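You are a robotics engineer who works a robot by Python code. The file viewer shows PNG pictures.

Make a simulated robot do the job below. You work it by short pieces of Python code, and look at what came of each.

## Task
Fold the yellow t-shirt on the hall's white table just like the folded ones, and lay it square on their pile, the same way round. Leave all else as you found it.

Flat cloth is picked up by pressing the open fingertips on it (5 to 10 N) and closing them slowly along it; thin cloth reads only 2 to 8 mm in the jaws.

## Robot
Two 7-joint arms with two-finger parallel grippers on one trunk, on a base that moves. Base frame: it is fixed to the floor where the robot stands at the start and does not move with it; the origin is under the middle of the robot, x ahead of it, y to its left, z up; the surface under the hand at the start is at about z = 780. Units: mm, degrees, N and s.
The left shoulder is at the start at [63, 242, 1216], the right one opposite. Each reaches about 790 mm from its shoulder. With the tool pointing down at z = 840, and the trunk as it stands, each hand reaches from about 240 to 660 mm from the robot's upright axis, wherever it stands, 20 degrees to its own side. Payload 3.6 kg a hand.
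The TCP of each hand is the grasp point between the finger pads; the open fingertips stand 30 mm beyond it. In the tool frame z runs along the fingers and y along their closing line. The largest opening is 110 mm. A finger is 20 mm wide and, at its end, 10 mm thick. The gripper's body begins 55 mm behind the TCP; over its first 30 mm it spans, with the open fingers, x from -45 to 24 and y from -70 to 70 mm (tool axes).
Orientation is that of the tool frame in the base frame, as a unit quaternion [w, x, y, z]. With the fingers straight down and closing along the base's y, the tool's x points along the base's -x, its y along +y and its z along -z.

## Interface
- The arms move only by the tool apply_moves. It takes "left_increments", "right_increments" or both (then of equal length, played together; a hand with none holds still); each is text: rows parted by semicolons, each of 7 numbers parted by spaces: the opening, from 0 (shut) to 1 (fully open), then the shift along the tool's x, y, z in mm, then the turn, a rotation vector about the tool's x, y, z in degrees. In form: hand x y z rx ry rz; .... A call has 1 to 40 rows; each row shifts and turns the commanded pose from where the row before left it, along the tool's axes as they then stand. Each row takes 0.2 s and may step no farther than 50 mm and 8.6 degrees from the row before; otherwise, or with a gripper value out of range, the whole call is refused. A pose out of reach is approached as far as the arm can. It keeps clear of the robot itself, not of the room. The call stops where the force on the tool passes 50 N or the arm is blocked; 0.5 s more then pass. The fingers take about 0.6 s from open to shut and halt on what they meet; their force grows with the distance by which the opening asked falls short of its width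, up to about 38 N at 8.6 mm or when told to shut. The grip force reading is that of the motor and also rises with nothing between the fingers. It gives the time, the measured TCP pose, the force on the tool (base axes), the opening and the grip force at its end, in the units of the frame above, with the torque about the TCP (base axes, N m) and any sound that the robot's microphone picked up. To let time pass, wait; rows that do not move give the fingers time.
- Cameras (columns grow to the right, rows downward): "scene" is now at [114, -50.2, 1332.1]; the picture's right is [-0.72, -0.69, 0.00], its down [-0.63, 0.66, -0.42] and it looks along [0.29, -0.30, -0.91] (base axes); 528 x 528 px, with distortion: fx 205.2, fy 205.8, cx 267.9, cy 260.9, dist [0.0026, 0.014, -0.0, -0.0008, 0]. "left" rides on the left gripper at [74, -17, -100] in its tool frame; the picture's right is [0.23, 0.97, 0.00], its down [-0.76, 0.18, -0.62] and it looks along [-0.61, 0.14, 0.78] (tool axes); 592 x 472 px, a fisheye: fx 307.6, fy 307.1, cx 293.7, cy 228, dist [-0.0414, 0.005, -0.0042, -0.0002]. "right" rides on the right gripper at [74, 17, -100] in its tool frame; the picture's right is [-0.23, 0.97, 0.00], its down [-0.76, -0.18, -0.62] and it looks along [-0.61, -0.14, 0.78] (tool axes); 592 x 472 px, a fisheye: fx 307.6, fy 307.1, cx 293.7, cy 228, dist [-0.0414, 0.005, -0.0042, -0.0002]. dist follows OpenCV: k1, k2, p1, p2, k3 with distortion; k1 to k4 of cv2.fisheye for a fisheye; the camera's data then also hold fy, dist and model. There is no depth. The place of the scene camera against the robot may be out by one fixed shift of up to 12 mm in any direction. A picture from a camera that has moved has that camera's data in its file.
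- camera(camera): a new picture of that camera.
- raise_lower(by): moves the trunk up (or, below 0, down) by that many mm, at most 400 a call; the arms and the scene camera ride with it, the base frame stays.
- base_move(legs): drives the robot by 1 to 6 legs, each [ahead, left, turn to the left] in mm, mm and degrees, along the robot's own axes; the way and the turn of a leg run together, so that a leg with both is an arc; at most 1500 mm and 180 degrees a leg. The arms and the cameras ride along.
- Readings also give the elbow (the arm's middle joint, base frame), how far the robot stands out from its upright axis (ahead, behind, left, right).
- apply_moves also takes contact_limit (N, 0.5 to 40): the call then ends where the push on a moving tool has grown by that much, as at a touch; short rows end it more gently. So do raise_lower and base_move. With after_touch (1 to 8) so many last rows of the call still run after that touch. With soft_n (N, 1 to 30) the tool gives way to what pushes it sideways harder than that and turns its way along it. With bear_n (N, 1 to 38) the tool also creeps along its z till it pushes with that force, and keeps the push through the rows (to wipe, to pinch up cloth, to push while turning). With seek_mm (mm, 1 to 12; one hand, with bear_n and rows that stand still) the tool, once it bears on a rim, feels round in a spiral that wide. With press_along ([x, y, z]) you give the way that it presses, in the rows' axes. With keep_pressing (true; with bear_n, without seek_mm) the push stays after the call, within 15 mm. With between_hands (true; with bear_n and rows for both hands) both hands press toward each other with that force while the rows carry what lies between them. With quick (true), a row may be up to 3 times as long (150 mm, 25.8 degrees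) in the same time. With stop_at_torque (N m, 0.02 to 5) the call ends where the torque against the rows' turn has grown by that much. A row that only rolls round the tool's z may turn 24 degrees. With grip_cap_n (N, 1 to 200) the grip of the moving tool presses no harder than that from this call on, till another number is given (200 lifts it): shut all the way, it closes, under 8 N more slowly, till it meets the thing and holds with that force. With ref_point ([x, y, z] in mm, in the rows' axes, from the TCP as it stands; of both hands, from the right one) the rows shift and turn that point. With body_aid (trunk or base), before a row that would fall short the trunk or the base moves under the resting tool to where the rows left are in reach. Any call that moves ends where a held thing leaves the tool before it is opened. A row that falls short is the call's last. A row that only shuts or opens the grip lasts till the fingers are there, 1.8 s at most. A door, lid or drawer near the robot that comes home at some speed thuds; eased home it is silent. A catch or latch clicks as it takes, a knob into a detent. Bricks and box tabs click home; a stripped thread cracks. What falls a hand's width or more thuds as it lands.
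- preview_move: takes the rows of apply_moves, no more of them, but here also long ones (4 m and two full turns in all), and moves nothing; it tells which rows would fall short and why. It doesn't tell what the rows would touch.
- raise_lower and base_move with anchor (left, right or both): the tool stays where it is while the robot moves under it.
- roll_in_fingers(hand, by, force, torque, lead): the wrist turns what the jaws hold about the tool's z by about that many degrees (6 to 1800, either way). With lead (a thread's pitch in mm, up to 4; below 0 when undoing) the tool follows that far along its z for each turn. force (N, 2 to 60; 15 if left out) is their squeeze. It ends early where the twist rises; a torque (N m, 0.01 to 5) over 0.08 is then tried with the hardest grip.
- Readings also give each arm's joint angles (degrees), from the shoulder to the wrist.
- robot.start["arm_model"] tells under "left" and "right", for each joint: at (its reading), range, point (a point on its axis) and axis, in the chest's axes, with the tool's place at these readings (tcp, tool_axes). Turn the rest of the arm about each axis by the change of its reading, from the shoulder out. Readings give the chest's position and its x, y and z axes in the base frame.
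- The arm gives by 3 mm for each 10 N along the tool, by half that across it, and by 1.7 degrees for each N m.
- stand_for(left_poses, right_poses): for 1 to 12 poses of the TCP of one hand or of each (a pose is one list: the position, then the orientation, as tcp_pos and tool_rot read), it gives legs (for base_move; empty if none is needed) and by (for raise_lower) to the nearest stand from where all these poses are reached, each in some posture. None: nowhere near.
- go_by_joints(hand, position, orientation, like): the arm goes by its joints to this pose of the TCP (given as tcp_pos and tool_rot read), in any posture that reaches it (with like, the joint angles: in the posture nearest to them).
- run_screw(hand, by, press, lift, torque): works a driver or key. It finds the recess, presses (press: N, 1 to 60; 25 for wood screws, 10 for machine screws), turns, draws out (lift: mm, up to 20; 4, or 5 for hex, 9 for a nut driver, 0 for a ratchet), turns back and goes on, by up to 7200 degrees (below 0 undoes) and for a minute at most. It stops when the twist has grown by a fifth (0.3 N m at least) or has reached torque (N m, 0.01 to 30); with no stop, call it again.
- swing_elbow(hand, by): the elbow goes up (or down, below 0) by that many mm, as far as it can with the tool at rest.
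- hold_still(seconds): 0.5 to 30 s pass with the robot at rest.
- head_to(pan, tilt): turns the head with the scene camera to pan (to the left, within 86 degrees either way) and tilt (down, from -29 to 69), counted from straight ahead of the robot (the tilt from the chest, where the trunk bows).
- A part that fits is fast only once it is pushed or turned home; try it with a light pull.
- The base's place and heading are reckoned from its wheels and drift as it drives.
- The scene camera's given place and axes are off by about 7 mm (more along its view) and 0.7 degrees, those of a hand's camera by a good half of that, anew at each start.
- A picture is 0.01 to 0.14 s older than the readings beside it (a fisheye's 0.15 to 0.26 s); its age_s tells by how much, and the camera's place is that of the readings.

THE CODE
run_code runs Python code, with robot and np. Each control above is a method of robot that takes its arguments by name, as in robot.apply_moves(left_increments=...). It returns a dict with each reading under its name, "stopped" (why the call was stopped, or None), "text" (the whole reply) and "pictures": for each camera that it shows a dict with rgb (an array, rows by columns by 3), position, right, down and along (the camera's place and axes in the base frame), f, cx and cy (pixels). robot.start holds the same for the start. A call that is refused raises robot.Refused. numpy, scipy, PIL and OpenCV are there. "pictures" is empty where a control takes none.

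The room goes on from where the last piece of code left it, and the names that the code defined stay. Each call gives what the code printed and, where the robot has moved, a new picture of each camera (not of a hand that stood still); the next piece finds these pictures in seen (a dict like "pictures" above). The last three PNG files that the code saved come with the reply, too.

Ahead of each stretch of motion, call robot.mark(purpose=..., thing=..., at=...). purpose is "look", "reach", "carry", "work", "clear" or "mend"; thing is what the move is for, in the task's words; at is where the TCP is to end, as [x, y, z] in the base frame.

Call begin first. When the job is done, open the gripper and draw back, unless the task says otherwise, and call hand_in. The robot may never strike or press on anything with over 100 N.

Request:
begin()

```text
The code runs in /workdir/runs/start0.
t: 0.0
left_tcp_pos: [415.1, -3.6, 1020.2]
left_tool_rot: [0.005, 0.0, 1.0, 0.001]
left_contact_force: [0.0, 0.0, 0.0]
left_torque: [0.0, 0.0, 0.0]
left_grip_width: 110.0
left_finger_force: 0.0
left_joint angles: [125.7, 3.9, -123.1, 100.9, -82.1, 67.8, -118.0]
left_elbow: [345.0, 239.0, 1353.2]
right_tcp_pos: [293.5, -368.2, 950.9]
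right_tool_rot: [-0.003, -0.003, 1.0, 0.004]
right_contact_force: [0.0, 0.0, 0.0]
right_torque: [0.0, 0.0, 0.0]
right_grip_width: 110.0
right_finger_force: 0.0
right_joint angles: [-8.9, 105.3, -10.0, 137.2, -118.9, 72.2, -150.2]
right_elbow: [112.1, -544.1, 1282.7]
trunk travel left (down, up): [-332.0, 431.0]
robot x, y, heading: [1.1, 0.6, -0.1]
stands out: [470.0, 270.0, 310.0, 620.0]
chest position: [43.8, -0.2, 1218.5]
chest axes: [[0.9927, 0.0, -0.1207], [0.0, 1.0, 0.0002], [0.1207, -0.0002, 0.9927]]
head pan, tilt: [-46.4, 65.2]
at 0 s; pictures: scene, right, left
```

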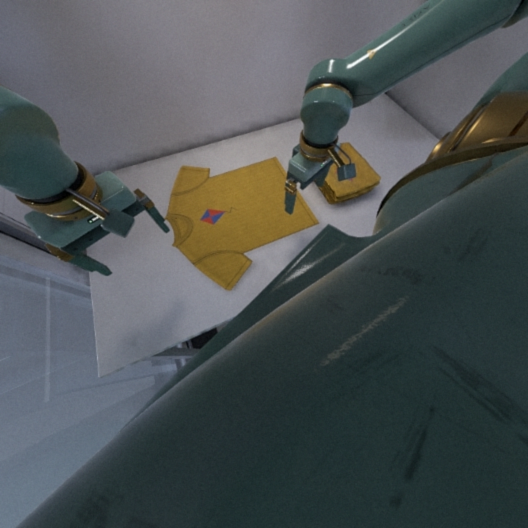

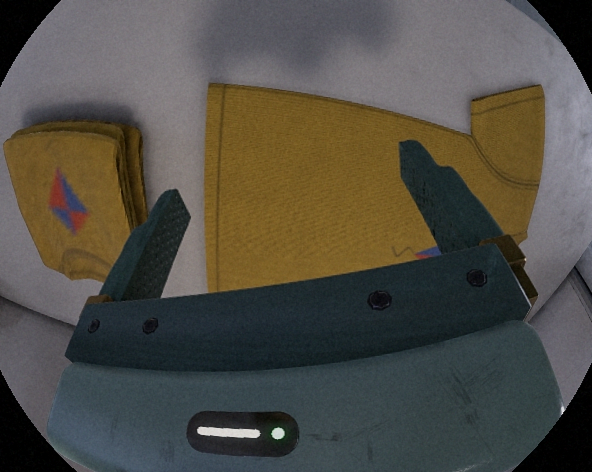

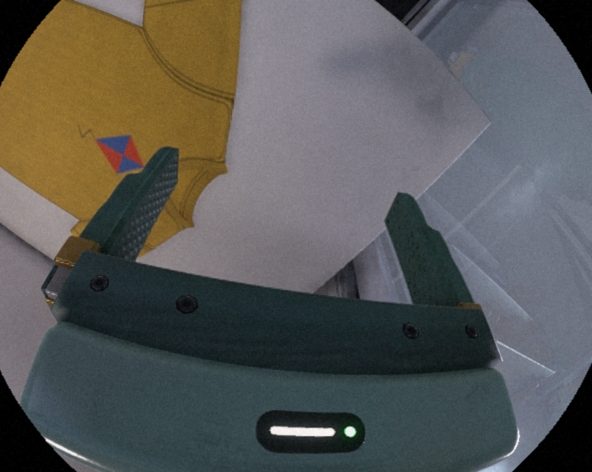

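```python
import cv2, numpy as np
from PIL import Image
print(robot.start.keys())
P=robot.start['pictures']
for k,v in P.items():
    print(k,{a:(b if a!='rgb' else b.shape) for a,b in v.items()})
print(robot.start['arm_model'])
def proj(c,X):
    X=np.asarray(X,float); sh=X.shape[:-1]
    d=X.reshape(-1,3)-np.array(c['position'])
    R=np.array([c['right'],c['down'],c['along']],float)
    p=d@R.T
    fx=c['f'];fy=c.get('fy',fx)
    D=np.array(c['dist'],float)
    if len(D)==4:
        r=np.hypot(p[:,0],p[:,1])+1e-12; th=np.arctan2(r,p[:,2])
        td=th*(1+D[0]*th**2+D[1]*th**4+D[2]*th**6+D[3]*th**8)
        u=fx*td*p[:,0]/r+c['cx']; v=fy*td*p[:,1]/r+c['cy']
        bad=th>1.4
    else:
        x=p[:,0]/p[:,2];y=p[:,1]/p[:,2];r2=x*x+y*y
        k=1+D[0]*r2+D[1]*r2**2+D[4]*r2**3
        u=fx*(x*k+2*D[2]*x*y+D[3]*(r2+2*x*x))+c['cx']; v=fy*(y*k+D[2]*(r2+2*y*y)+2*D[3]*x*y)+c['cy']
        bad=(p[:,2]<=0)|(r2>4)
    u[bad]=-1e4;v[bad]=-1e4
    return np.stack([u,v],-1).reshape(sh+(2,))
def ray(c,uv):
    uv=np.asarray(uv,float).reshape(-1,1,2)
    K=np.array([[c['f'],0,c['cx']],[0,c.get('fy',c['f']),c['cy']],[0,0,1.]])
    D=np.array(c['dist'],float)
    n=(cv2.fisheye.undistortPoints(uv,K,D) if len(D)==4 else cv2.undistortPoints(uv,K,D)).reshape(-1,2)
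    R=np.array([c['right'],c['down'],c['along']],float)
    d=np.c_[n,np.ones(len(n))]@R
    return d/np.linalg.norm(d,axis=1,keepdims=True)
def hit(c,uv,z=780):
    d=ray(c,uv);o=np.array(c['position'],float)
    return o+d*((z-o[2])/d[:,2])[:,None]
def ortho(c,z=780,xr=(100,750),yr=(-800,150),s=1.2,grid=True,gain=1.3):
    # up=+x, left=+y
    H=int((xr[1]-xr[0])*s);W=int((yr[1]-yr[0])*s)
    xs=xr[1]-np.arange(H)/s; ys=yr[1]-np.arange(W)/s
    X,Y=np.meshgrid(xs,ys,indexing='ij')
    uv=proj(c,np.stack([X,Y,np.full_like(X,z)],-1)).astype(np.float32)
    im=cv2.remap(np.ascontiguousarray(c['rgb']),uv[...,0],uv[...,1],cv2.INTER_CUBIC)
    im=np.clip(im*gain,0,255).astype(np.uint8)
    if grid:
        o=im.copy()
        for x in range(int(np.ceil(xr[0]/50)*50),int(xr[1])+1,50):
            r=int(round((xr[1]-x)*s)); cv2.line(o,(0,r),(W,r),(0,255,255),1)
        for y in range(int(np.ceil(yr[0]/50)*50),int(yr[1])+1,50):
            r=int(round((yr[1]-y)*s)); cv2.line(o,(r,0),(r,H),(0,255,255),1)
        im=cv2.addWeighted(o,.25,im,.75,0)
        for x in range(int(np.ceil(xr[0]/50)*50),int(xr[1])+1,50):
            r=int(round((xr[1]-x)*s)); cv2.putText(im,str(x),(2,r-2),0,.4,(255,255,255),1)
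        for y in range(int(np.ceil(yr[0]/50)*50),int(yr[1])+1,50):
            r=int(round((yr[1]-y)*s)); cv2.putText(im,str(y),(r+2,12),0,.4,(255,255,255),1)
    return im
def save(im,n): Image.fromarray(im).save(n)
def zoom(c,box,k,gain=1.3):
    im=c['rgb'][box[1]:box[3],box[0]:box[2]]
    return np.clip(cv2.resize(im,None,fx=k,fy=k,interpolation=cv2.INTER_CUBIC)*gain,0,255).astype(np.uint8)
save(ortho(P['scene'],yr=(-850,200)),'a.png');save(ortho(P['right'],yr=(-850,200)),'b.png');save(ortho(P['left'],yr=(-850,200)),'c.png')
```

```text
dict_keys(['stopped', 'text', 't', 'left_tcp_pos', 'left_tool_rot', 'left_contact_force', 'left_torque', 'left_grip_width', 'left_finger_force', 'left_joint angles', 'left_elbow', 'right_tcp_pos', 'right_tool_rot', 'right_contact_force', 'right_torque', 'right_grip_width', 'right_finger_force', 'right_joint angles', 'right_elbow', 'trunk travel left (down, up)', 'robot x, y, heading', 'stands out', 'chest position', 'chest axes', 'head pan, tilt', 'pictures', 'arm_model'])
scene {'position': array([ 114. ,  -50.2, 1332.1]), 'right': array([-7.237e-01, -6.901e-01,  2.000e-04]), 'down': array([-0.6268,  0.6572, -0.4186]), 'along': array([ 0.2888, -0.3031, -0.9082]), 'f': 205.2, 'cx': 267.9, 'cy': 260.9, 'fy': 205.8, 'dist': array([ 0.0026,  0.014 , -0.    , -0.0008,  0.    ]), 'model': 'radial', 'age_s': 0.035, 'rgb': (528, 528, 3)}
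right {'position': array([ 221.4, -353.3, 1053. ]), 'right': array([0.2217, 0.9751, 0.0066]), 'down': array([ 0.7655, -0.1783,  0.6183]), 'along': array([ 0.604 , -0.132 , -0.7859]), 'f': 307.6, 'cx': 293.7, 'cy': 228.0, 'fy': 307.1, 'dist': array([-0.0414,  0.005 , -0.0042, -0.0002]), 'model': 'fisheye', 'age_s': 0.214, 'rgb': (472, 592, 3)}
left {'position': array([ 341.3,  -21.8, 1119.1]), 'right': array([-0.227 ,  0.9739,  0.0012]), 'down': array([0.7561, 0.1755, 0.6306]), 'along': array([ 0.6139,  0.1441, -0.7761]), 'f': 307.6, 'cx': 293.7, 'cy': 228.0, 'fy': 307.1, 'dist': array([-0.0414,  0.005 , -0.0042, -0.0002]), 'model': 'fisheye', 'age_s': 0.18, 'rgb': (472, 592, 3)}
{'left': {'at': [125.66, 3.94, -123.12, 100.89, -82.05, 67.81, -117.98], 'range': [[-66.0, 170.0], [-23.0, 147.0], [-147.0, 147.0], [2.0, 144.0], [-164.0, 164.0], [-164.0, 164.0], [-172.0, 172.0]], 'point': [[19.4, 173.9, 0.2], [19.5, 242.0, 0.2], [95.3, 248.4, 54.6], [282.9, 239.1, 169.8], [327.1, 159.6, 136.9], [367.4, -3.6, 36.5], [374.5, -3.5, -18.0]], 'axis': [[0.0, -1.0, 0.0002], [-0.5833, 0.0002, 0.8123], [-0.8104, -0.0688, -0.5819], [0.458, 0.5449, -0.7023], [-0.2057, 0.8336, 0.5126], [0.6936, 0.4047, 0.5959], [-0.1296, -0.002, 0.9916]], 'slides': [False, False, False, False, False, False, False], 'tcp': [392.0, -3.3, -151.9], 'tool_axes': [[-0.9916, 0.0007, -0.1296], [0.0005, 1.0, 0.0021], [0.1296, 0.002, -0.9916]]}, 'right': {'at': [-8.9, 105.26, -10.03, 137.17, -118.89, 72.16, -150.22], 'range': [[-66.0, 170.0], [-23.0, 147.0], [-147.0, 147.0], [2.0, 144.0], [-164.0, 164.0], [-164.0, 164.0], [-172.0, 172.0]], 'point': [[19.4, -173.4, 0.2], [19.4, -241.5, 0.3], [23.2, -331.8, 24.6], [59.7, -543.8, 72.2], [137.4, -501.6, 33.0], [257.6, -369.1, -46.6], [264.0, -368.8, -101.3]], 'axis': [[0.0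, -1.0, 0.0002], [-0.988, 0.0001, 0.1542], [0.0406, -0.9647, 0.2603], [0.3186, 0.2594, 0.9117], [0.6141, 0.6762, -0.407], [-0.3736, 0.7525, -0.5424], [0.1161, 0.0064, -0.9932]], 'slides': [False, False, False, False, False, False, False], 'tcp': [279.7, -367.9, -235.4], 'tool_axes': [[-0.9932, -0.0052, -0.1161], [-0.006, 1.0, 0.0058], [0.1161, 0.0064, -0.9932]]}}
at 0 s; pictures: a.png, b.png, c.png
```

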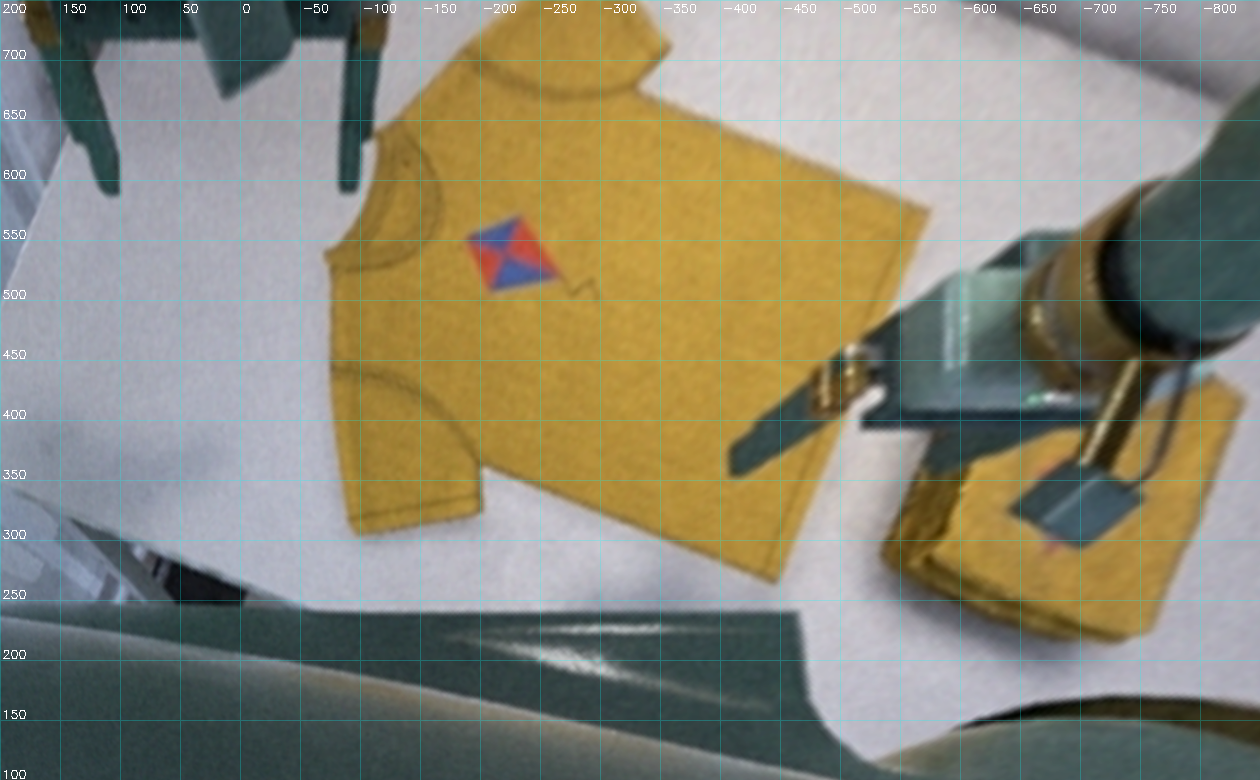

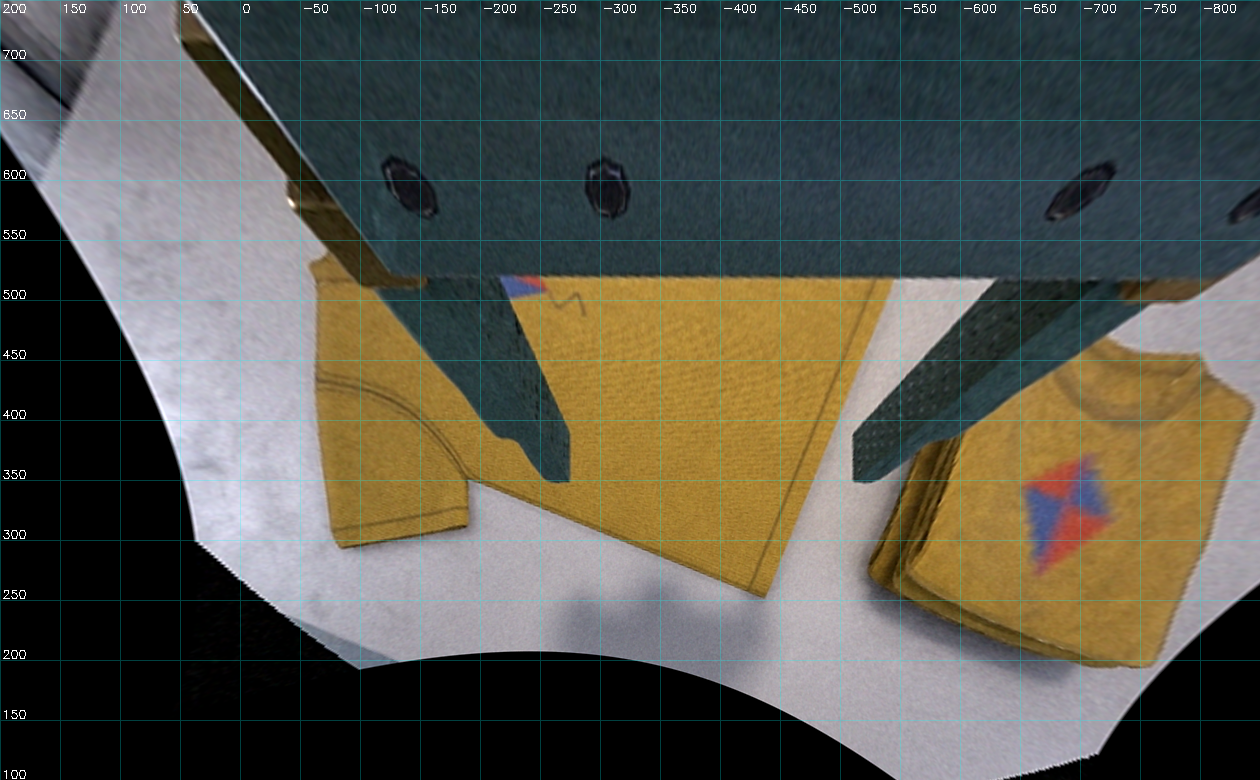

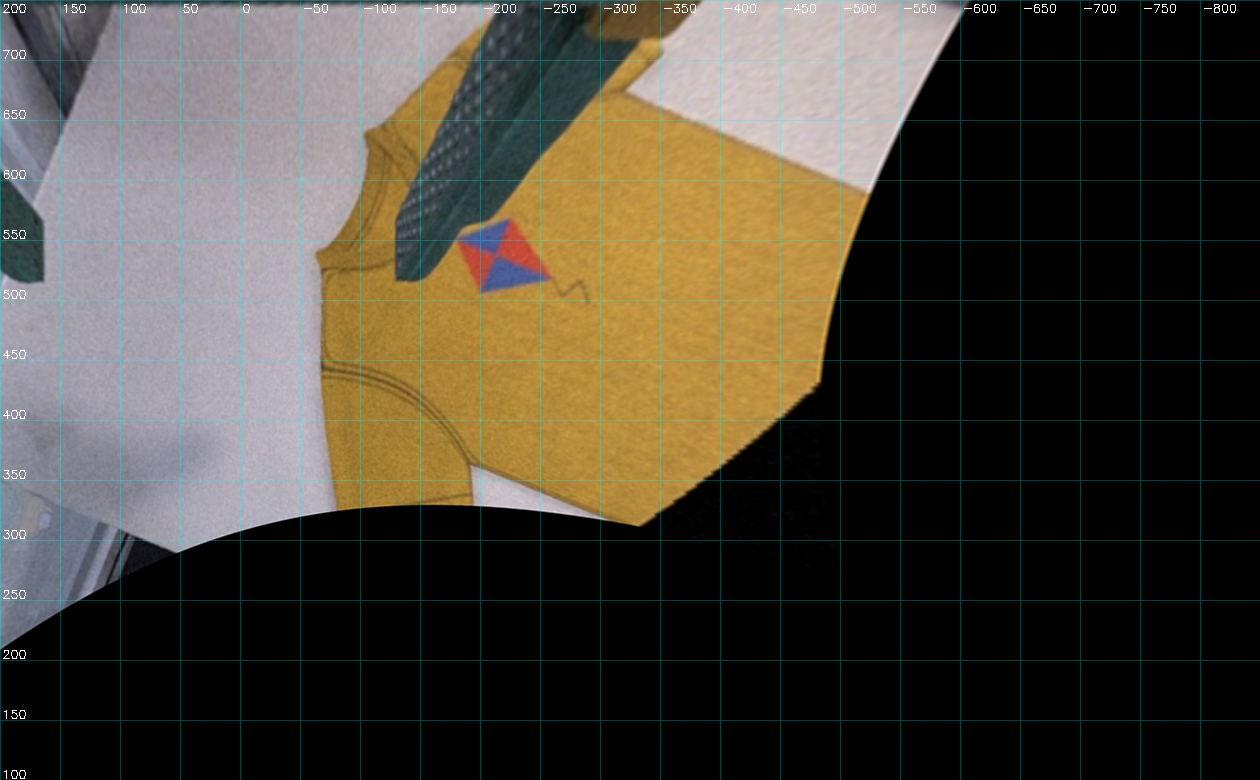

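```python
save(zoom(P['right'],(0,100,180,300),6,1.7),'a.png')
save(zoom(P['scene'],(290,120,400,220),9,1.7),'b.png')
save(zoom(P['scene'],(60,60,460,400),3,1.5),'c.png')
```

```text
at 0 s; pictures: a.png, b.png, c.png
```

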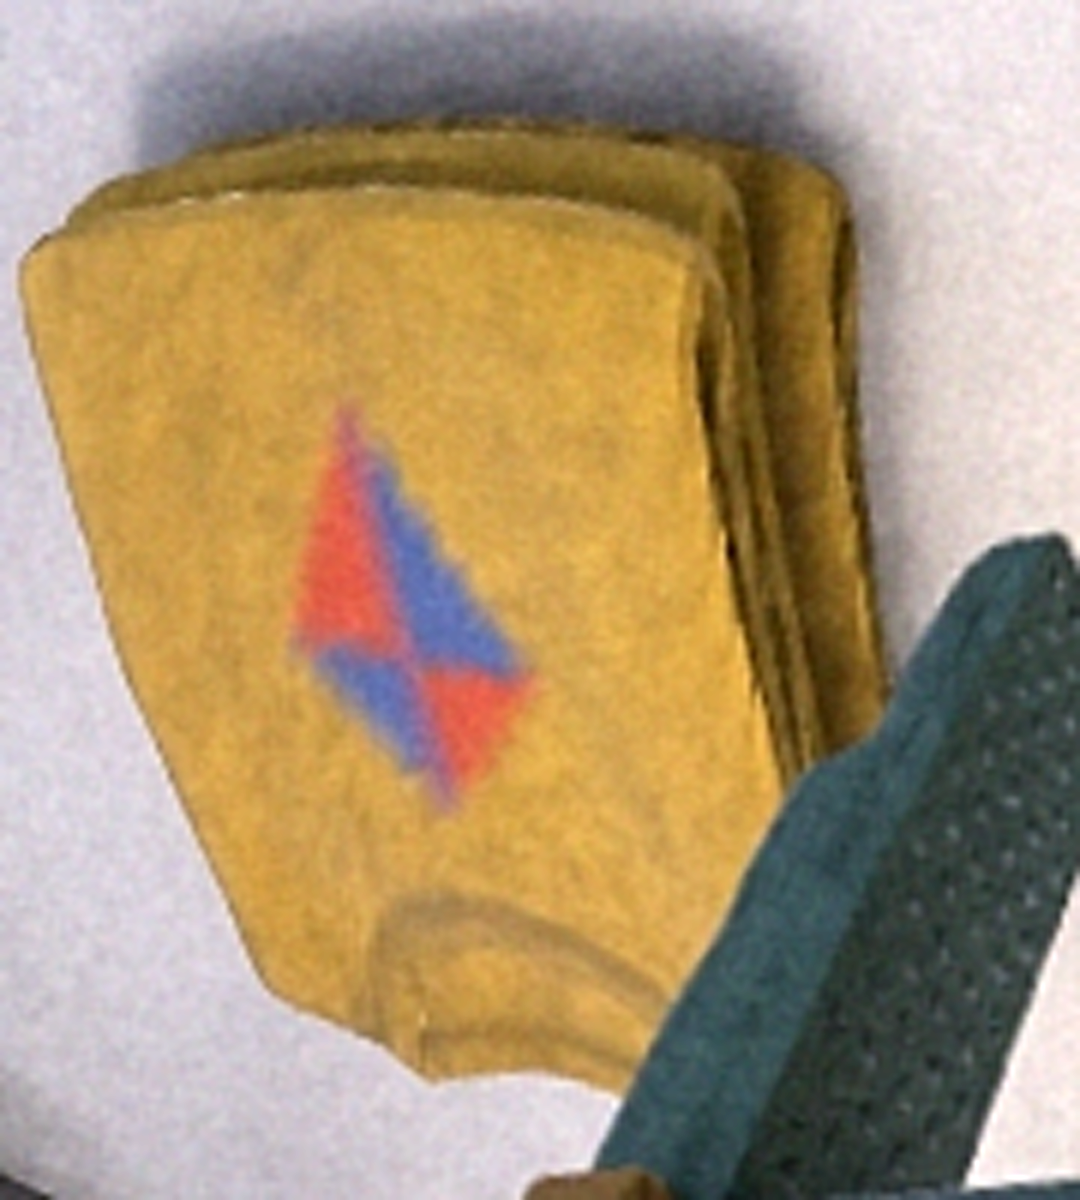

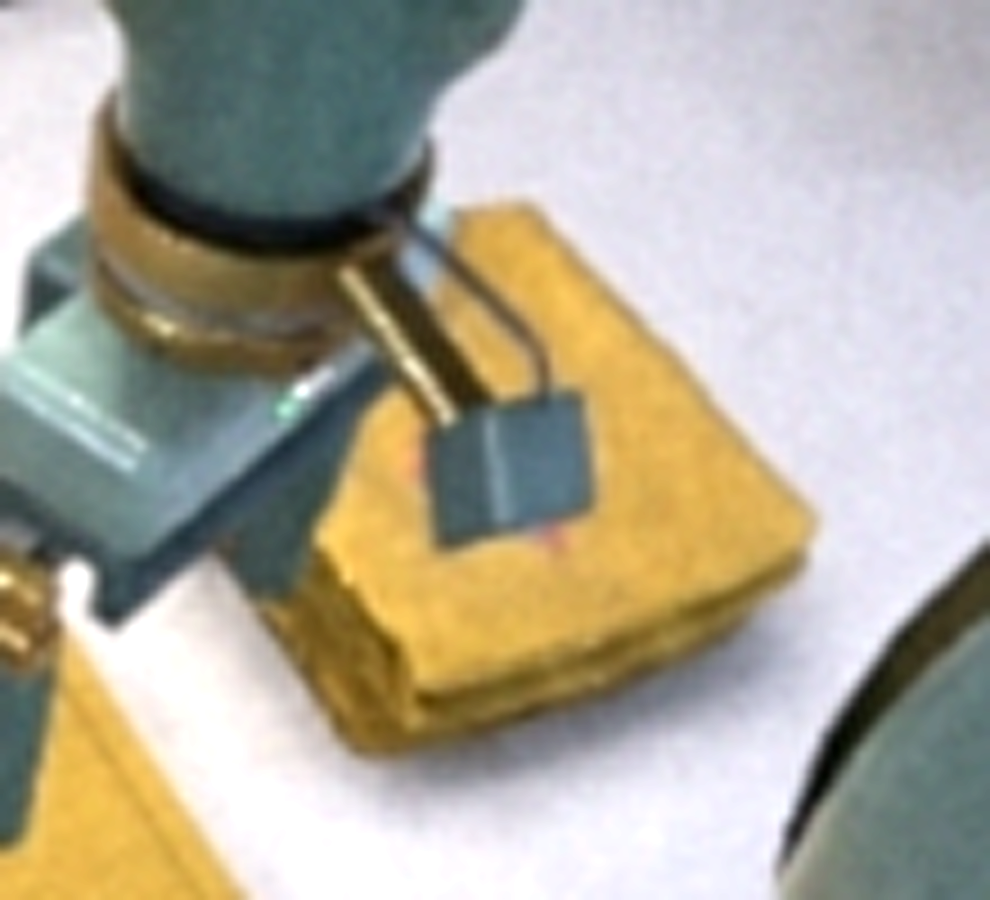

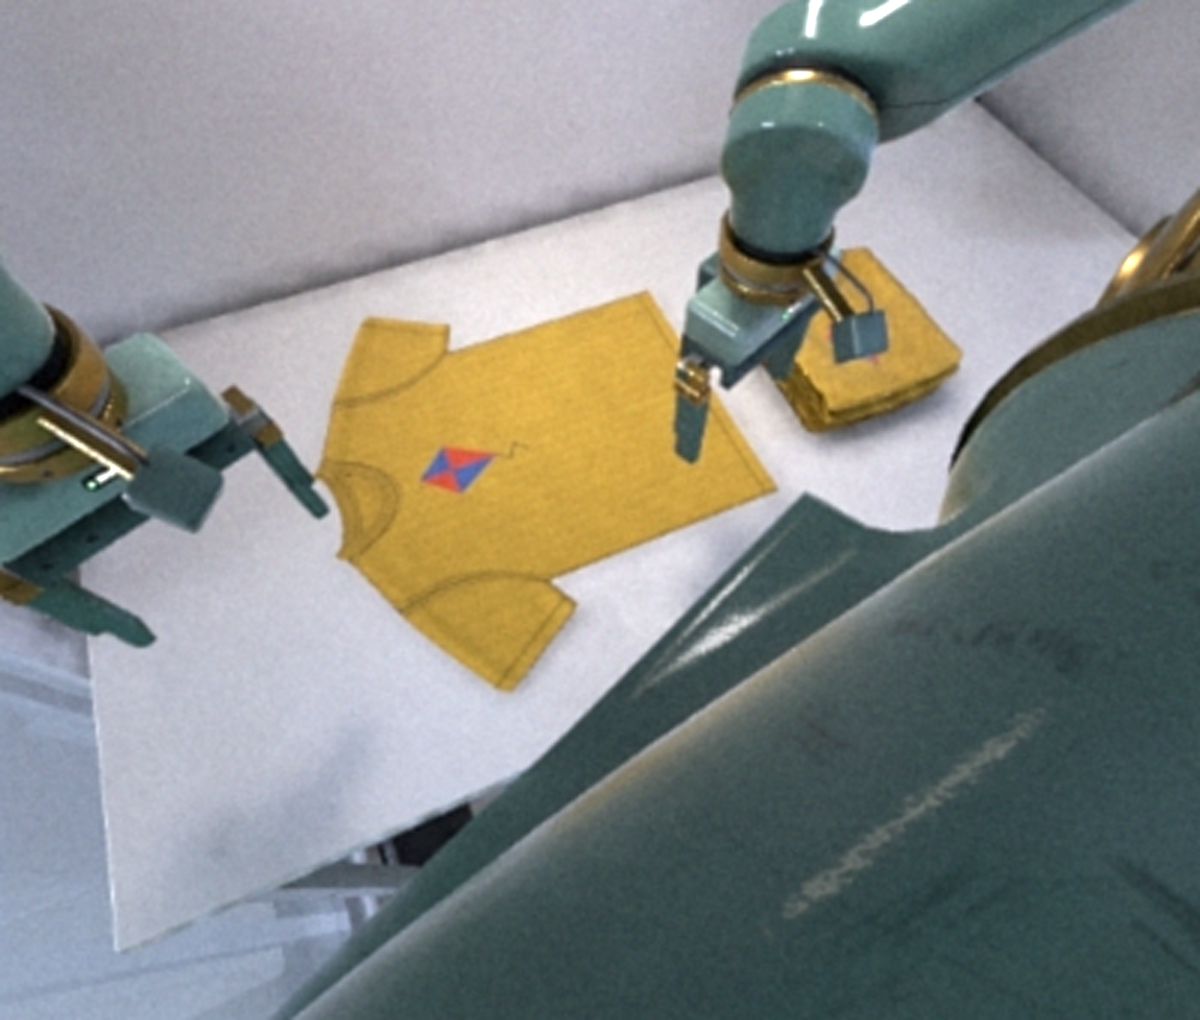

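```python
S=P['scene']
def sc(p): return [(60+(x+.5)/3-.5,60+(y+.5)/3-.5) for x,y in p]
pts=dict(tabNL=(118,950),tabN2=(520,773),tabL2=(82,580),tabF1=(160,330),tabF2=(715,177),tabFR=(975,100),tabR2=(1135,238),
 hemN=(776,490),hemF=(647,291),pitN=(553,581),pitF=(449,351),slN1=(577,604),slN2=(508,692),slF1=(449,325),slF2=(364,318),neckN=(340,557),neckF=(316,476))
W={k:hit(S,sc([v]))[0] for k,v in pts.items()}
for k,v in W.items(): print(k,v.round(0))
for a,b in [('tabNL','tabN2'),('tabF1','tabF2'),('pitN','hemN'),('pitF','hemF')]:
    d=W[b]-W[a];print(a,b,np.degrees(np.arctan2(d[1],d[0]))+90)
d=W['hemF']-W['hemN'];print(np.degrees(np.arctan2(d[1],d[0])),np.linalg.norm(d))
# kite scale
Rr=P['right']
def rz(p): return [((x+.5)/6-.5,100+(y+.5)/6-.5) for x,y in p]
kp=rz([(345,395),(452,815),(287,645),(542,680)])
for z in (780,820,830,840,850):
    k=hit(Rr,kp,z);print(z,np.linalg.norm(k[0]-k[1]),np.linalg.norm(k[2]-k[3]))
k=hit(P['left'],[(95,139),(143,168),(131,135),(117,174)]);print(k.round(),np.linalg.norm(k[0]-k[1]),np.linalg.norm(k[2]-k[3]))
def tri(obs):
    A=np.zeros((3,3));b=np.zeros(3)
    for c,uv in obs:
        d=ray(c,[uv])[0];M=np.eye(3)-np.outer(d,d);A+=M;b+=M@np.array(c['position'])
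    X=np.linalg.solve(A,b)
    return X,[np.linalg.norm(proj(c,X)-uv).round(1) for c,uv in obs]
def sz(p): return [(290+(x+.5)/9-.5,120+(y+.5)/9-.5) for x,y in p]
for a,b in [((20,265),(818,520)),((700,250),(410,690)),((265,990),(530,203)),((345,395),(555,550))]:
    print(tri([(Rr,rz([a])[0]),(S,sz([b])[0])]))
print(tri([(Rr,(209,83)),(S,sc([pts['hemN']])[0])]))
print(tri([(Rr,(472,99)),(S,sc([pts['slN1']])[0])]))
```

```text
tabNL [370. 249. 780.]
tabN2 [244. -53. 780.]
tabL2 [697. 119. 780.]
tabF1 [ 955. -108.  780.]
tabF2 [ 661. -813.  780.]
tabFR [  487. -1228.   780.]
tabR2 [  166. -1090.   780.]
hemN [ 264. -445.  780.]
hemF [ 573. -574.  780.]
pitN [ 359. -203.  780.]
pitF [ 676. -331.  780.]
slN1 [ 323. -202.  780.]
slN2 [306. -95. 780.]
slF1 [ 710. -359.  780.]
slF2 [ 795. -293.  780.]
neckN [536. -72. 780.]
neckF [ 638. -113.  780.]
tabNL tabN2 -22.7003468539005
tabF1 tabF2 -22.656544845573748
pitN hemN -21.365797350326645
pitF hemF -22.989940750169495
-22.68008585832635 334.8648768808594
780 114.11691139816658 84.12896876307471
820 97.39648481968067 71.80237993332013
830 93.2163781750592 68.72073272588159
840 89.03627153043766 65.63908551844284
850 84.85616488581616 62.557438311004184
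[[ 518. -259.  780.]
 [ 554. -181.  780.]
 [ 506. -198.  780.]
 [ 570. -225.  780.]] 86.25576821557591 69.06469219062836
(array([ 204.54494293, -644.16603668,  862.56754548]), [np.float64(5.0), np.float64(1.9)])
(array([ 257.00468012, -480.58998595,  879.54238572]), [np.float64(3.3), np.float64(0.9)])
(array([ 403.95887201, -815.24789806,  796.26233675]), [np.float64(2.3), np.float64(1.1)])
(array([ 244.44931379, -505.78529756,  922.85046213]), [np.float64(5.3), np.float64(1.5)])
(array([ 253.01539686, -426.54040572,  807.49574442]), [np.float64(4.7), np.float64(1.4)])
(array([ 310.93583452, -196.80688478,  797.15343203]), [np.float64(5.7), np.float64(2.0)])
at 0 s; pictures: none, as the robot has not moved
```

```python
from scipy.spatial.transform import Rotation as Rot, Slerp
TH=np.radians(-22.7)
RT=Rot.from_euler('z',TH)
def T2B(p): return RT.apply(np.asarray(p,float))
def B2T(p): return RT.inv().apply(np.asarray(p,float))
def q2R(q): return Rot.from_quat([q[1],q[2],q[3],q[0]])
def R2q(R):
    x,y,z,w=R.as_quat();return [float(w),float(x),float(y),float(z)]
RD=q2R([0,0,1,0])
def ori(yaw=0,tilt=0,tdir=0):
    # table frame: yaw 0 = closing along v, camera on the robot's side; fingers lean by tilt toward direction tdir
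    ax=np.array([np.sin(np.radians(tdir)),-np.cos(np.radians(tdir)),0])
    return RT*Rot.from_rotvec(ax*np.radians(tilt))*Rot.from_euler('z',yaw,degrees=True)*RD
def pose(p,R): return [float(x) for x in T2B(p)]+R2q(R)
def inT(c):
    d=dict(c)
    for k in ('position','right','down','along'): d[k]=B2T(c[k])
    return d
for k,v in W.items(): print(k,B2T(v).round(0))
for z in (825,835,845): print(z,B2T(hit(Rr,rz([(20,265),(700,250),(265,990),(430,1080)]),z)).round(),B2T(hit(S,sz([(818,520),(410,690),(530,203)]),z)).round())
print(robot.stand_for(left_poses=[pose([430,-295,810],ori(0))],right_poses=[pose([735,-295,810],ori(0))]))
print(robot.stand_for(left_poses=[pose([735,-295,810],ori(0))],right_poses=[pose([430,-295,810],ori(0))]))
print(robot.stand_for(left_poses=[pose([830,30,810],ori(0))]))
save(zoom(P['left'],(330,0,592,200),4,1.7),'a.png')
save(zoom(P['scene'],(100,280,260,400),6,1.9),'b.png')
```

```text
tabNL [245. 373. 780.]
tabN2 [245.  45. 780.]
tabL2 [597. 379. 780.]
tabF1 [923. 268. 780.]
tabF2 [ 923. -495.  780.]
tabFR [ 923. -945.  780.]
tabR2 [ 574. -941.  780.]
hemN [ 415. -308.  780.]
hemF [ 750. -308.  780.]
pitN [409. -49. 780.]
pitF [752. -44. 780.]
slN1 [376. -61. 780.]
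slN2 [319.  30. 780.]
slF1 [794. -57. 780.]
slF2 [847.  36. 780.]
neckN [522. 141. 780.]
neckF [632. 142. 780.]
825 [[ 451. -561.  825.]
 [ 447. -380.  825.]
 [ 646. -559.  825.]
 [ 664. -508.  825.]] [[ 468. -563.  825.]
 [ 460. -383.  825.]
 [ 660. -562.  825.]]
835 [[ 446. -547.  835.]
 [ 442. -374.  835.]
 [ 632. -545.  835.]
 [ 649. -496.  835.]] [[ 461. -552.  835.]
 [ 453. -375.  835.]
 [ 649. -551.  835.]]
845 [[ 441. -533.  845.]
 [ 438. -368.  845.]
 [ 619. -531.  845.]
 [ 635. -484.  845.]] [[ 455. -541.  845.]
 [ 446. -368.  845.]
 [ 639. -540.  845.]]
{'stopped': None, 'text': 'legs: [[75.0, -225.0, 0.0], [0.0, 0.0, -15.0]]\nby: -100.0', 'legs': [[75.0, -225.0, 0.0], [0.0, 0.0, -15.0]], 'by': -100.0, 'pictures': {}}
{'stopped': None, 'text': 'legs: None\nby: None', 'legs': None, 'by': None, 'pictures': {}}
{'stopped': None, 'text': 'legs: [[75.0, -150.0, 0.0], [0.0, 0.0, -60.0]]\nby: -100.0', 'legs': [[75.0, -150.0, 0.0], [0.0, 0.0, -60.0]], 'by': -100.0, 'pictures': {}}
at 0 s; pictures: scene, a.png, b.png
```

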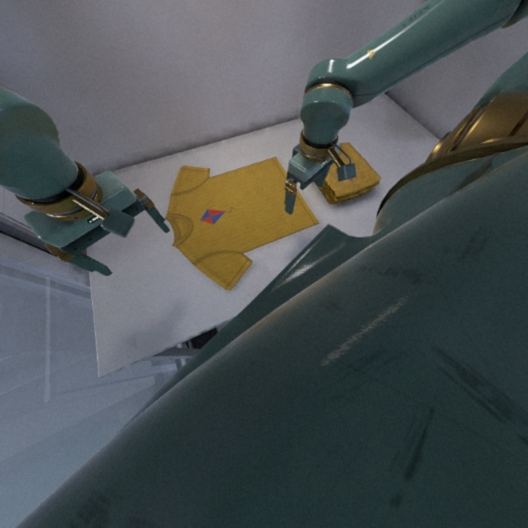

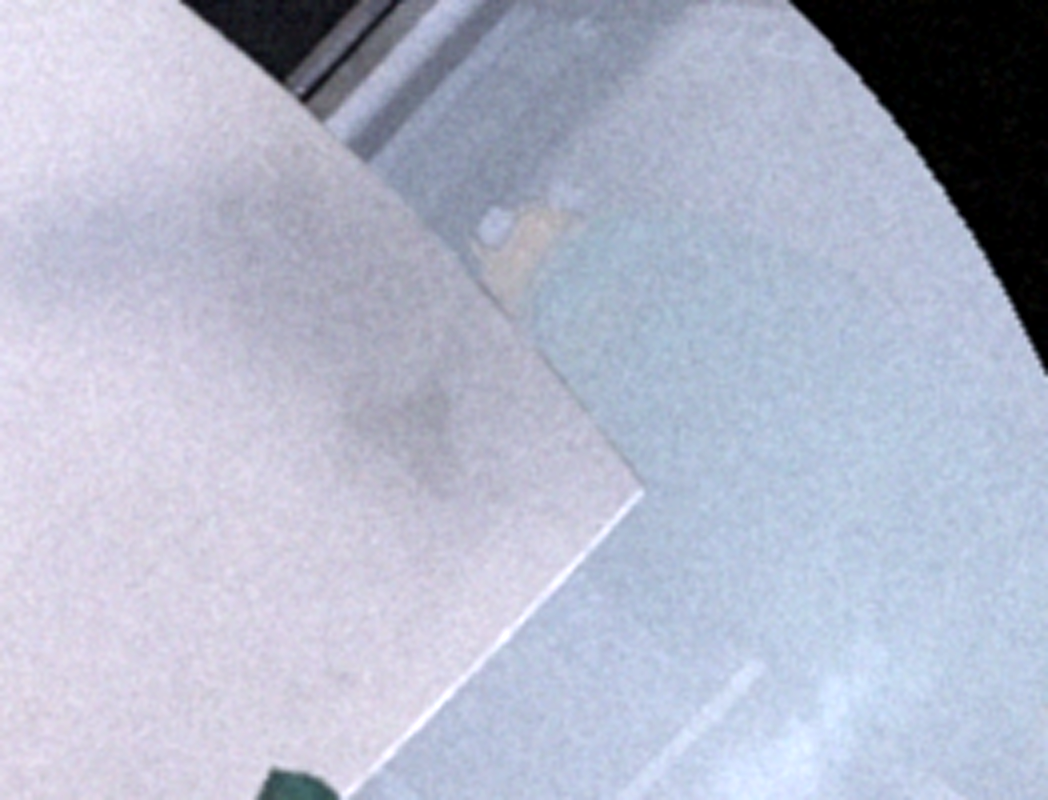

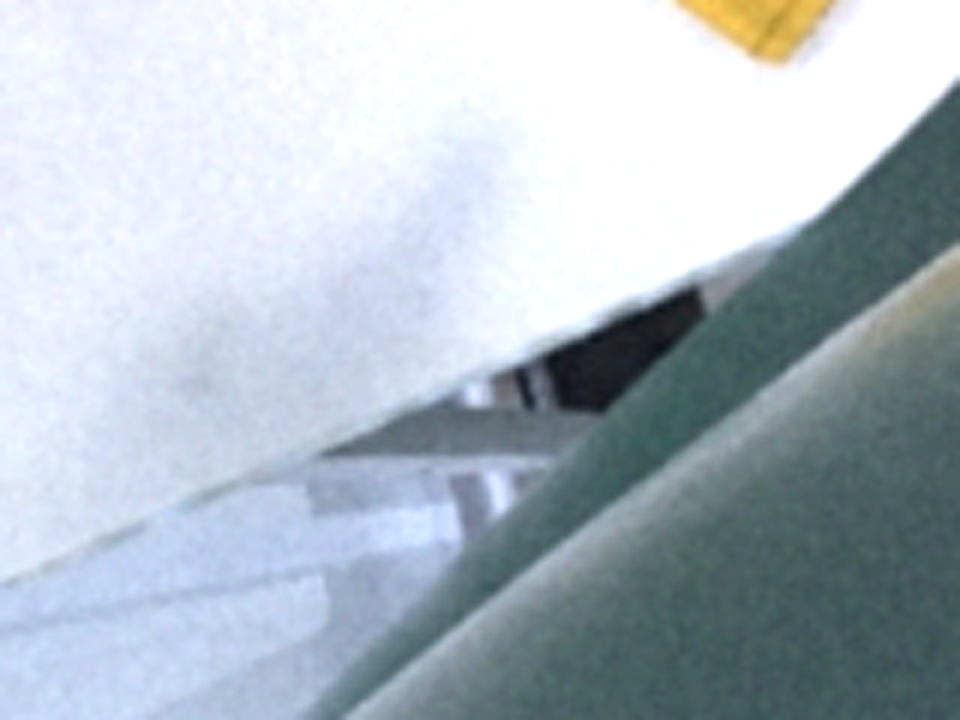

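```python
for u in (700,760,800,840,880,920,980):
    r=robot.stand_for(right_poses=[pose([u,-200,810],ori(0))])
    if r['legs']: print(u,r['legs'],r['by'],B2T(r['legs'][0][:2]+[0]).round())
    else: print(u,r['legs'],r['by'])
AM=robot.start['arm_model']
def fk(h,q):
    m=AM[h];R=np.eye(3);t=np.zeros(3);ax=[];pt=[]
    for i in range(7):
        a=np.array(m['axis'][i]);a=a/np.linalg.norm(a);p=np.array(m['point'][i])
        ax.append(R@a);pt.append(R@p+t)
        Ri=Rot.from_rotvec(a*np.radians(q[i]-m['at'][i])).as_matrix()
        t=t+R@(p-Ri@p);R=R@Ri
    return R@np.array(m['tcp'])+t,R@np.array(m['tool_axes']).T,np.array(ax),np.array(pt)
def ik(h,p,Rm,q0,it=60):
    q=np.array(q0,float);rg=np.array(AM[h]['range'])
    for k in range(it):
        x,R,ax,pt=fk(h,q)
        e=np.r_[(p-x)/300,Rot.from_matrix(Rm@R.T).as_rotvec()]
        J=np.r_[np.cross(ax,x-pt).T/300,ax.T]
        mid=(q-rg.mean(1))/(rg[:,1]-rg[:,0])*2
        Ji=J.T@np.linalg.inv(J@J.T+1e-3*np.eye(6))
        dq=Ji@e+(np.eye(7)-Ji@J)@(-0.05*mid**5)*(k<it-15)
        dq*=min(1,0.3/np.abs(dq).max())
        q=np.clip(q+np.degrees(dq),rg[:,0]+2,rg[:,1]-2)
    x,R,ax,pt=fk(h,q)
    return q,np.linalg.norm(p-x),np.degrees(Rot.from_matrix(Rm@R.T).magnitude()),pt
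def chest(bu,bv,hd,dz=0,cx=43.8,bow=6.93):
    Rh=RT*Rot.from_euler('z',hd,degrees=True)
    return T2B([bu,bv,0])+Rh.apply([cx,0,1218.5+dz]),(Rh*Rot.from_euler('y',bow,degrees=True)).as_matrix()
def chk(h,wps,ch,q0=None):
    q=AM[h]['at'] if q0 is None else q0
    for p,R in wps:
        q,e,a,pt=ik(h,ch[1].T@(T2B(p)-ch[0]),ch[1].T@R.as_matrix(),q)
        print(h,np.round(p),q.round(),round(e),round(a),'elbow',B2T(ch[1]@pt[3]+ch[0]).round())
    return q
```

```text
700 [] -200.0
760 [[150.0, 0.0, 0.0]] -100.0 [138.  58.   0.]
800 [[150.0, 0.0, 0.0], [0.0, 0.0, 15.0]] -100.0 [138.  58.   0.]
840 [[75.0, -150.0, 0.0], [0.0, 0.0, 30.0]] -100.0 [ 127. -109.    0.]
880 [[75.0, -150.0, 0.0], [0.0, 0.0, 30.0]] -100.0 [ 127. -109.    0.]
920 [[75.0, -150.0, 0.0], [0.0, 0.0, 30.0]] -100.0 [ 127. -109.    0.]
980 None None
at 0 s; pictures: scene
```

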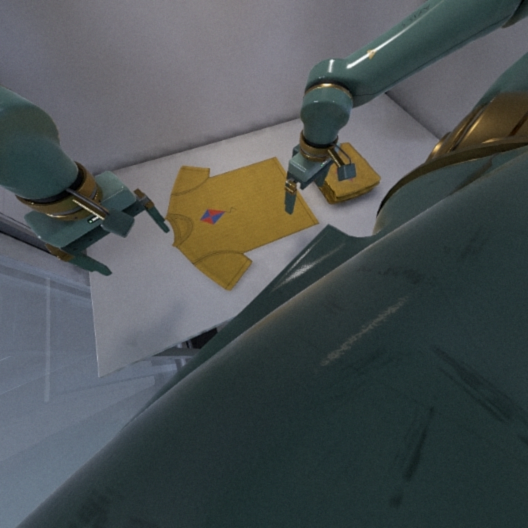

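```python
for (bu,bv,hd,dz) in [(125,-290,22.7,0),(125,-330,22.7,0),(125,-290,10,0)]:
    ch=chest(bu,bv,hd,dz);print('----',bu,bv,hd,dz)
    chk('left',[([432,-275,900],ori()),([432,-275,808],ori()),([415,-265,1000],ori()),([395,-260,1150],ori()),([395,-260,1265],ori()),([395,-130,1140],ori()),([395,0,1020],ori())],ch)
    chk('right',[([732,-275,900],ori()),([732,-275,808],ori()),([715,-265,1000],ori()),([695,-260,1150],ori()),([695,-260,1265],ori()),([695,-130,1140],ori()),([695,0,1020],ori())],ch)
```

```text
---- 125 -290 22.7 0
left [ 432 -275  900] [ 103.  -15. -118.   99. -109.   71. -110.] 0 0 elbow [ 402.  -25. 1232.]
left [ 432 -275  808] [  84.  -14. -121.   89. -124.   74. -113.] 0 0 elbow [ 392.  -24. 1136.]
left [ 415 -265 1000] [ 109.   -7. -103.  109. -109.   86. -114.] 0 0 elbow [ 393.   12. 1272.]
left [ 395 -260 1150] [ 126.   -2.  -88.  109.  -92.   98. -123.] 0 0 elbow [ 356.   26. 1368.]
left [ 395 -260 1265] [ 138.   -1.  -81.   96.  -85.  113. -138.] 0 0 elbow [ 317.   17. 1424.]
left [ 395 -130 1140] [ 124.   22.  -93.  123.  -95.  100. -134.] 0 0 elbow [ 302.  143. 1353.]
left [ 395    0 1020] [ 115.   44. -111.  130. -112.   90. -146.] 0 0 elbow [ 233.  229. 1281.]
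right [ 732 -275  900] [ -64.  145.   44.   76.  -83.   63. -135.] 107 13 elbow [ 578. -538. 1284.]
right [ 732 -275  808] [ -64.  145.   36.   73.  -76.   47. -132.] 191 21 elbow [ 579. -541. 1281.]
right [ 715 -265 1000] [ -64.  145.   58.   82.  -95.   82. -136.] 42 5 elbow [ 578. -535. 1290.]
right [ 695 -260 1150] [ -56.  145.   69.   82. -100.  107. -146.] 25 4 elbow [ 563. -538. 1332.]
right [ 695 -260 1265] [ -49.  145.   76.   69. -109.  129. -163.] 61 8 elbow [ 547. -544. 1364.]
right [ 695 -130 1140] [ -64.  145.   81.   68. -109.  112. -141.] 176 21 elbow [ 575. -532. 1301.]
right [ 695    0 1020] [ -64.  145.   70.   64.  -96.   88. -123.] 334 37 elbow [ 576. -533. 1296.]
---- 125 -330 22.7 0
left [ 432 -275  900] [ 105.   -9. -120.  105. -109.   68. -110.] 0 0 elbow [ 398.  -32. 1244.]
left [ 432 -275  808] [  87.   -8. -123.   95. -124.   71. -112.] 0 0 elbow [ 391.  -31. 1148.]
left [ 415 -265 1000] [ 111.   -0. -105.  115. -108.   84. -115.] 0 0 elbow [ 383.    8. 1282.]
left [ 395 -260 1150] [ 126.    5.  -89.  115.  -91.   97. -125.] 0 0 elbow [ 341.   23. 1371.]
left [ 395 -260 1265] [ 137.    6.  -82.  101.  -86.  113. -141.] 0 0 elbow [ 306.   14. 1422.]
left [ 395 -130 1140] [ 125.   29.  -94.  125.  -96.  101. -141.] 0 0 elbow [ 276.  133. 1347.]
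left [ 395    0 1020] [ 115.   50. -112.  128. -113.   91. -155.] 0 0 elbow [ 201.  205. 1275.]
right [ 732 -275  900] [ -64.  145.   48.   74.  -84.   65. -133.] 147 17 elbow [ 578. -577. 1286.]
right [ 732 -275  808] [ -64.  145.   40.   72.  -77.   50. -129.] 223 25 elbow [ 578. -580. 1282.]
right [ 715 -265 1000] [ -64.  145.   60.   78.  -95.   83. -135.] 89 11 elbow [ 577. -574. 1291.]
right [ 695 -260 1150] [ -61.  145.   77.   77. -107.  112. -145.] 67 9 elbow [ 572. -574. 1311.]
right [ 695 -260 1265] [ -52.  145.   80.   64. -112.  131. -161.] 105 14 elbow [ 554. -581. 1352.]
right [ 695 -130 1140] [ -64.  145.   81.   64. -108.  111. -139.] 224 26 elbow [ 575. -572. 1301.]
right [ 695    0 1020] [ -64.  145.   70.   61.  -96.   87. -121.] 379 42 elbow [ 576. -573. 1296.]
---- 125 -290 10 0
left [ 432 -275  900] [ 106.   -5. -122.  110. -110.   66.  -95.] 0 0 elbow [ 456.  -36. 1251.]
left [ 432 -275  808] [  88.   -4. -124.  100. -126.   70.  -98.] 0 0 elbow [ 452.  -31. 1153.]
left [ 415 -265 1000] [ 111.    4. -106.  120. -109.   83. -101.] 0 0 elbow [ 447.    7. 1285.]
left [ 395 -260 1150] [ 126.    9.  -89.  119.  -91.   97. -112.] 0 0 elbow [ 409.   28. 1371.]
left [ 395 -260 1265] [ 137.   10.  -81.  106.  -85.  113. -128.] 0 0 elbow [ 372.   27. 1422.]
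left [ 395 -130 1140] [ 124.   36.  -91.  134.  -96.  103. -125.] 0 0 elbow [ 354.  157. 1341.]
left [ 395    0 1020] [ 113.   64. -109.  142. -119.   98. -143.] 0 0 elbow [ 256.  250. 1252.]
right [ 732 -275  900] [ -64.  145.   54.   71.  -88.   67. -138.] 231 27 elbow [ 513. -629. 1288.]
right [ 732 -275  808] [ -64.  145.   46.   71.  -83.   53. -132.] 295 32 elbow [ 513. -631. 1285.]
right [ 715 -265 1000] [ -64.  145.   65.   74.  -96.   84. -141.] 182 22 elbow [ 512. -627. 1293.]
right [ 695 -260 1150] [ -64.  145.   83.   72. -110.  114. -151.] 159 20 elbow [ 511. -625. 1302.]
right [ 695 -260 1265] [ -55.  145.   84.   62. -111.  129. -165.] 189 24 elbow [ 494. -628. 1343.]
right [ 695 -130 1140] [ -64.  145.   82.   68. -106.  108. -139.] 295 35 elbow [ 511. -625. 1302.]
right [ 695    0 1020] [ -64.  145.   74.   69.  -98.   86. -118.] 437 49 elbow [ 512. -625. 1298.]
at 0 s; pictures: none, as the robot has not moved
```

```python
ST=dict(robot.start)
def cur(h,st=None):
    st=st or ST
    return B2T(st[h+'_tcp_pos']),q2R(st[h+'_tool_rot'])
def rows_from(p0,R0,seq):
    out=[];p=T2B(p0);R=R0
    for g,pt,Rn in seq:
        pb=T2B(pt);d=R.inv().apply(pb-p);rv=np.degrees((R.inv()*Rn).as_rotvec())
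        out.append('%.3f %.2f %.2f %.2f %.3f %.3f %.3f'%(g,*d,*rv));p=pb;R=Rn
    return '; '.join(out)
def asif(bu,bv,hd,p,R,dz=0):
    # pose that has the same place against the robot as it stands now
    x,y,h0=ST['robot x, y, heading'];b0=B2T([x,y,0]);Rd=Rot.from_euler('z',h0+22.7-hd,degrees=True)
    return b0+Rd.apply(np.array(p,float)-[bu,bv,dz]),Rd*R
def prev(stand,L=None,Rr_=None,dz=0):
    kw={}
    for h,w in (('left',L),('right',Rr_)):
        if w: kw[h+'_increments']=rows_from(*cur(h),[(1,*asif(*stand,p,R,dz)) for p,R in w])
    print(robot.preview_move(**kw)['text'])
Lw=[([432,-275,900],ori()),([432,-275,808],ori()),([415,-265,1000],ori()),([395,-260,1150],ori()),([395,-260,1265],ori()),([395,-130,1140],ori()),([395,0,1020],ori())]
Rw=[(np.array(p)+[300,0,0],R) for p,R in Lw]
for st in [(125,-260,22.7),(125,-290,30)]:
    print(st);prev(st,Lw,Rw)
    ch=chest(*st)
    chk('right',Rw,ch,[90,30,-110,80,-90,70,-110])
    chk('right',Rw,ch,[90,30,110,80,90,-70,110])
```

```text
(125, -260, 22.7)
left hand would fall short: row 3, 4, 5, 6, 7 (row 3: the arm would meet the robot's body; short by 62.0 mm and 0.0 degrees; another posture of the arm reaches the last pose; with body_aid the robot looks for a place from which the rows are in reach)
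right hand would fall short: row 7 (row 7: the arm is stretched; short by 33.0 mm and 0.0 degrees; the last pose is in reach with the trunk moved by -100.0 mm; with body_aid the robot looks for a place from which the rows are in reach)
right [ 732 -275  900] [  96.   35. -113.   77. -107.   79. -139.] 0 0 elbow [ 587. -499. 1201.]
right [ 732 -275  808] [  83.   30. -110.   65. -110.   71. -140.] 0 0 elbow [ 579. -477. 1139.]
right [ 715 -265 1000] [ 106.   38. -109.   86. -109.   92. -139.] 0 0 elbow [ 583. -515. 1250.]
right [ 695 -260 1150] [ 124.   37. -109.   86. -104.  110. -147.] 0 0 elbow [ 563. -517. 1329.]
right [ 695 -260 1265] [ 137.   30. -113.   72. -101.  124. -163.] 0 0 elbow [ 535. -492. 1390.]
right [ 695 -130 1140] [ 118.   13. -108.   62. -101.  109. -147.] 0 0 elbow [ 563. -387. 1321.]
right [ 695    0 1020] [ 103.  -15. -121.   21.  -87.   99. -153.] 18 2 elbow [ 507. -247. 1230.]
right [ 732 -275  900] [143.  -1. 145. 102. 162. -52.  49.] 396 48 elbow [ 496. -380. 1426.]
right [ 732 -275  808] [129.  -2. 145.  92. 162. -46.  47.] 399 49 elbow [ 533. -354. 1363.]
right [ 715 -265 1000] [ 152.  -21.  145.   82.  162. -107.   64.] 469 90 elbow [ 415. -296. 1446.]
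right [ 695 -260 1150] [  50.    3.  145.    4.  162. -162.   45.] 316 153 elbow [ 469. -414.  973.]
right [ 695 -260 1265] [ 152.  145.  145.    4.  159. -128. -170.] 965 144 elbow [ 219. -662.  985.]
right [ 695 -130 1140] [ 168.  145.  131.    4.  162. -162. -154.] 922 171 elbow [ 275. -634.  956.]
right [ 695    0 1020] [ 168.  145.  128.    4.  162. -162. -146.] 984 167 elbow [ 273. -633.  956.]
(125, -290, 30)
left hand would fall short: row 3, 4, 5, 6, 7 (row 3: the arm would meet the robot's body; short by 65.0 mm and 0.0 degrees; another posture of the arm reaches the last pose; with body_aid the robot looks for a place from which the rows are in reach)
right hand would fall short: row 7 (row 7: the arm is stretched; short by 16.0 mm and 0.0 degrees; the last pose is in reach with the trunk moved by -50.0 mm; with body_aid the robot looks for a place from which the rows are in reach)
right [ 732 -275  900] [  96.   43. -113.   83. -110.   79. -133.] 0 0 elbow [ 610. -512. 1203.]
right [ 732 -275  808] [  83.   38. -109.   72. -112.   71. -133.] 0 0 elbow [ 604. -490. 1143.]
right [ 715 -265 1000] [ 106.   46. -109.   91. -112.   93. -135.] 0 0 elbow [ 606. -527. 1246.]
right [ 695 -260 1150] [ 125.   44. -108.   91. -107.  112. -143.] 0 0 elbow [ 589. -529. 1322.]
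right [ 695 -260 1265] [ 139.   37. -113.   77. -103.  126. -158.] 0 0 elbow [ 561. -507. 1386.]
right [ 695 -130 1140] [ 119.   21. -108.   67. -102.  109. -141.] 0 0 elbow [ 587. -399. 1321.]
right [ 695    0 1020] [  98.  -18. -121.    4.  -92.  106. -162.] 9 1 elbow [ 489. -218. 1205.]
right [ 732 -275  900] [141.   6. 145. 104. 162. -43.  51.] 346 40 elbow [ 531. -391. 1414.]
right [ 732 -275  808] [128.   5. 145.  95. 162. -37.  48.] 359 42 elbow [ 562. -364. 1353.]
right [ 715 -265 1000] [157.   5. 145. 111. 162. -55.  56.] 348 42 elbow [ 476. -419. 1471.]
right [ 695 -260 1150] [  51.   12.  145.    4.  162. -162.   47.] 318 156 elbow [ 507. -440.  983.]
right [ 695 -260 1265] [ 148.  145.  145.    4.  162. -134. -170.] 949 150 elbow [ 254. -685.  996.]
right [ 695 -130 1140] [ 168.  145.  103.    4.   94.  -83. -170.] 1051 157 elbow [ 307. -643.  957.]
right [ 695    0 1020] [ 168.  145.  133.    4.  115.  -66. -170.] 1076 159 elbow [ 322. -641.  957.]
at 0 s; pictures: scene
```

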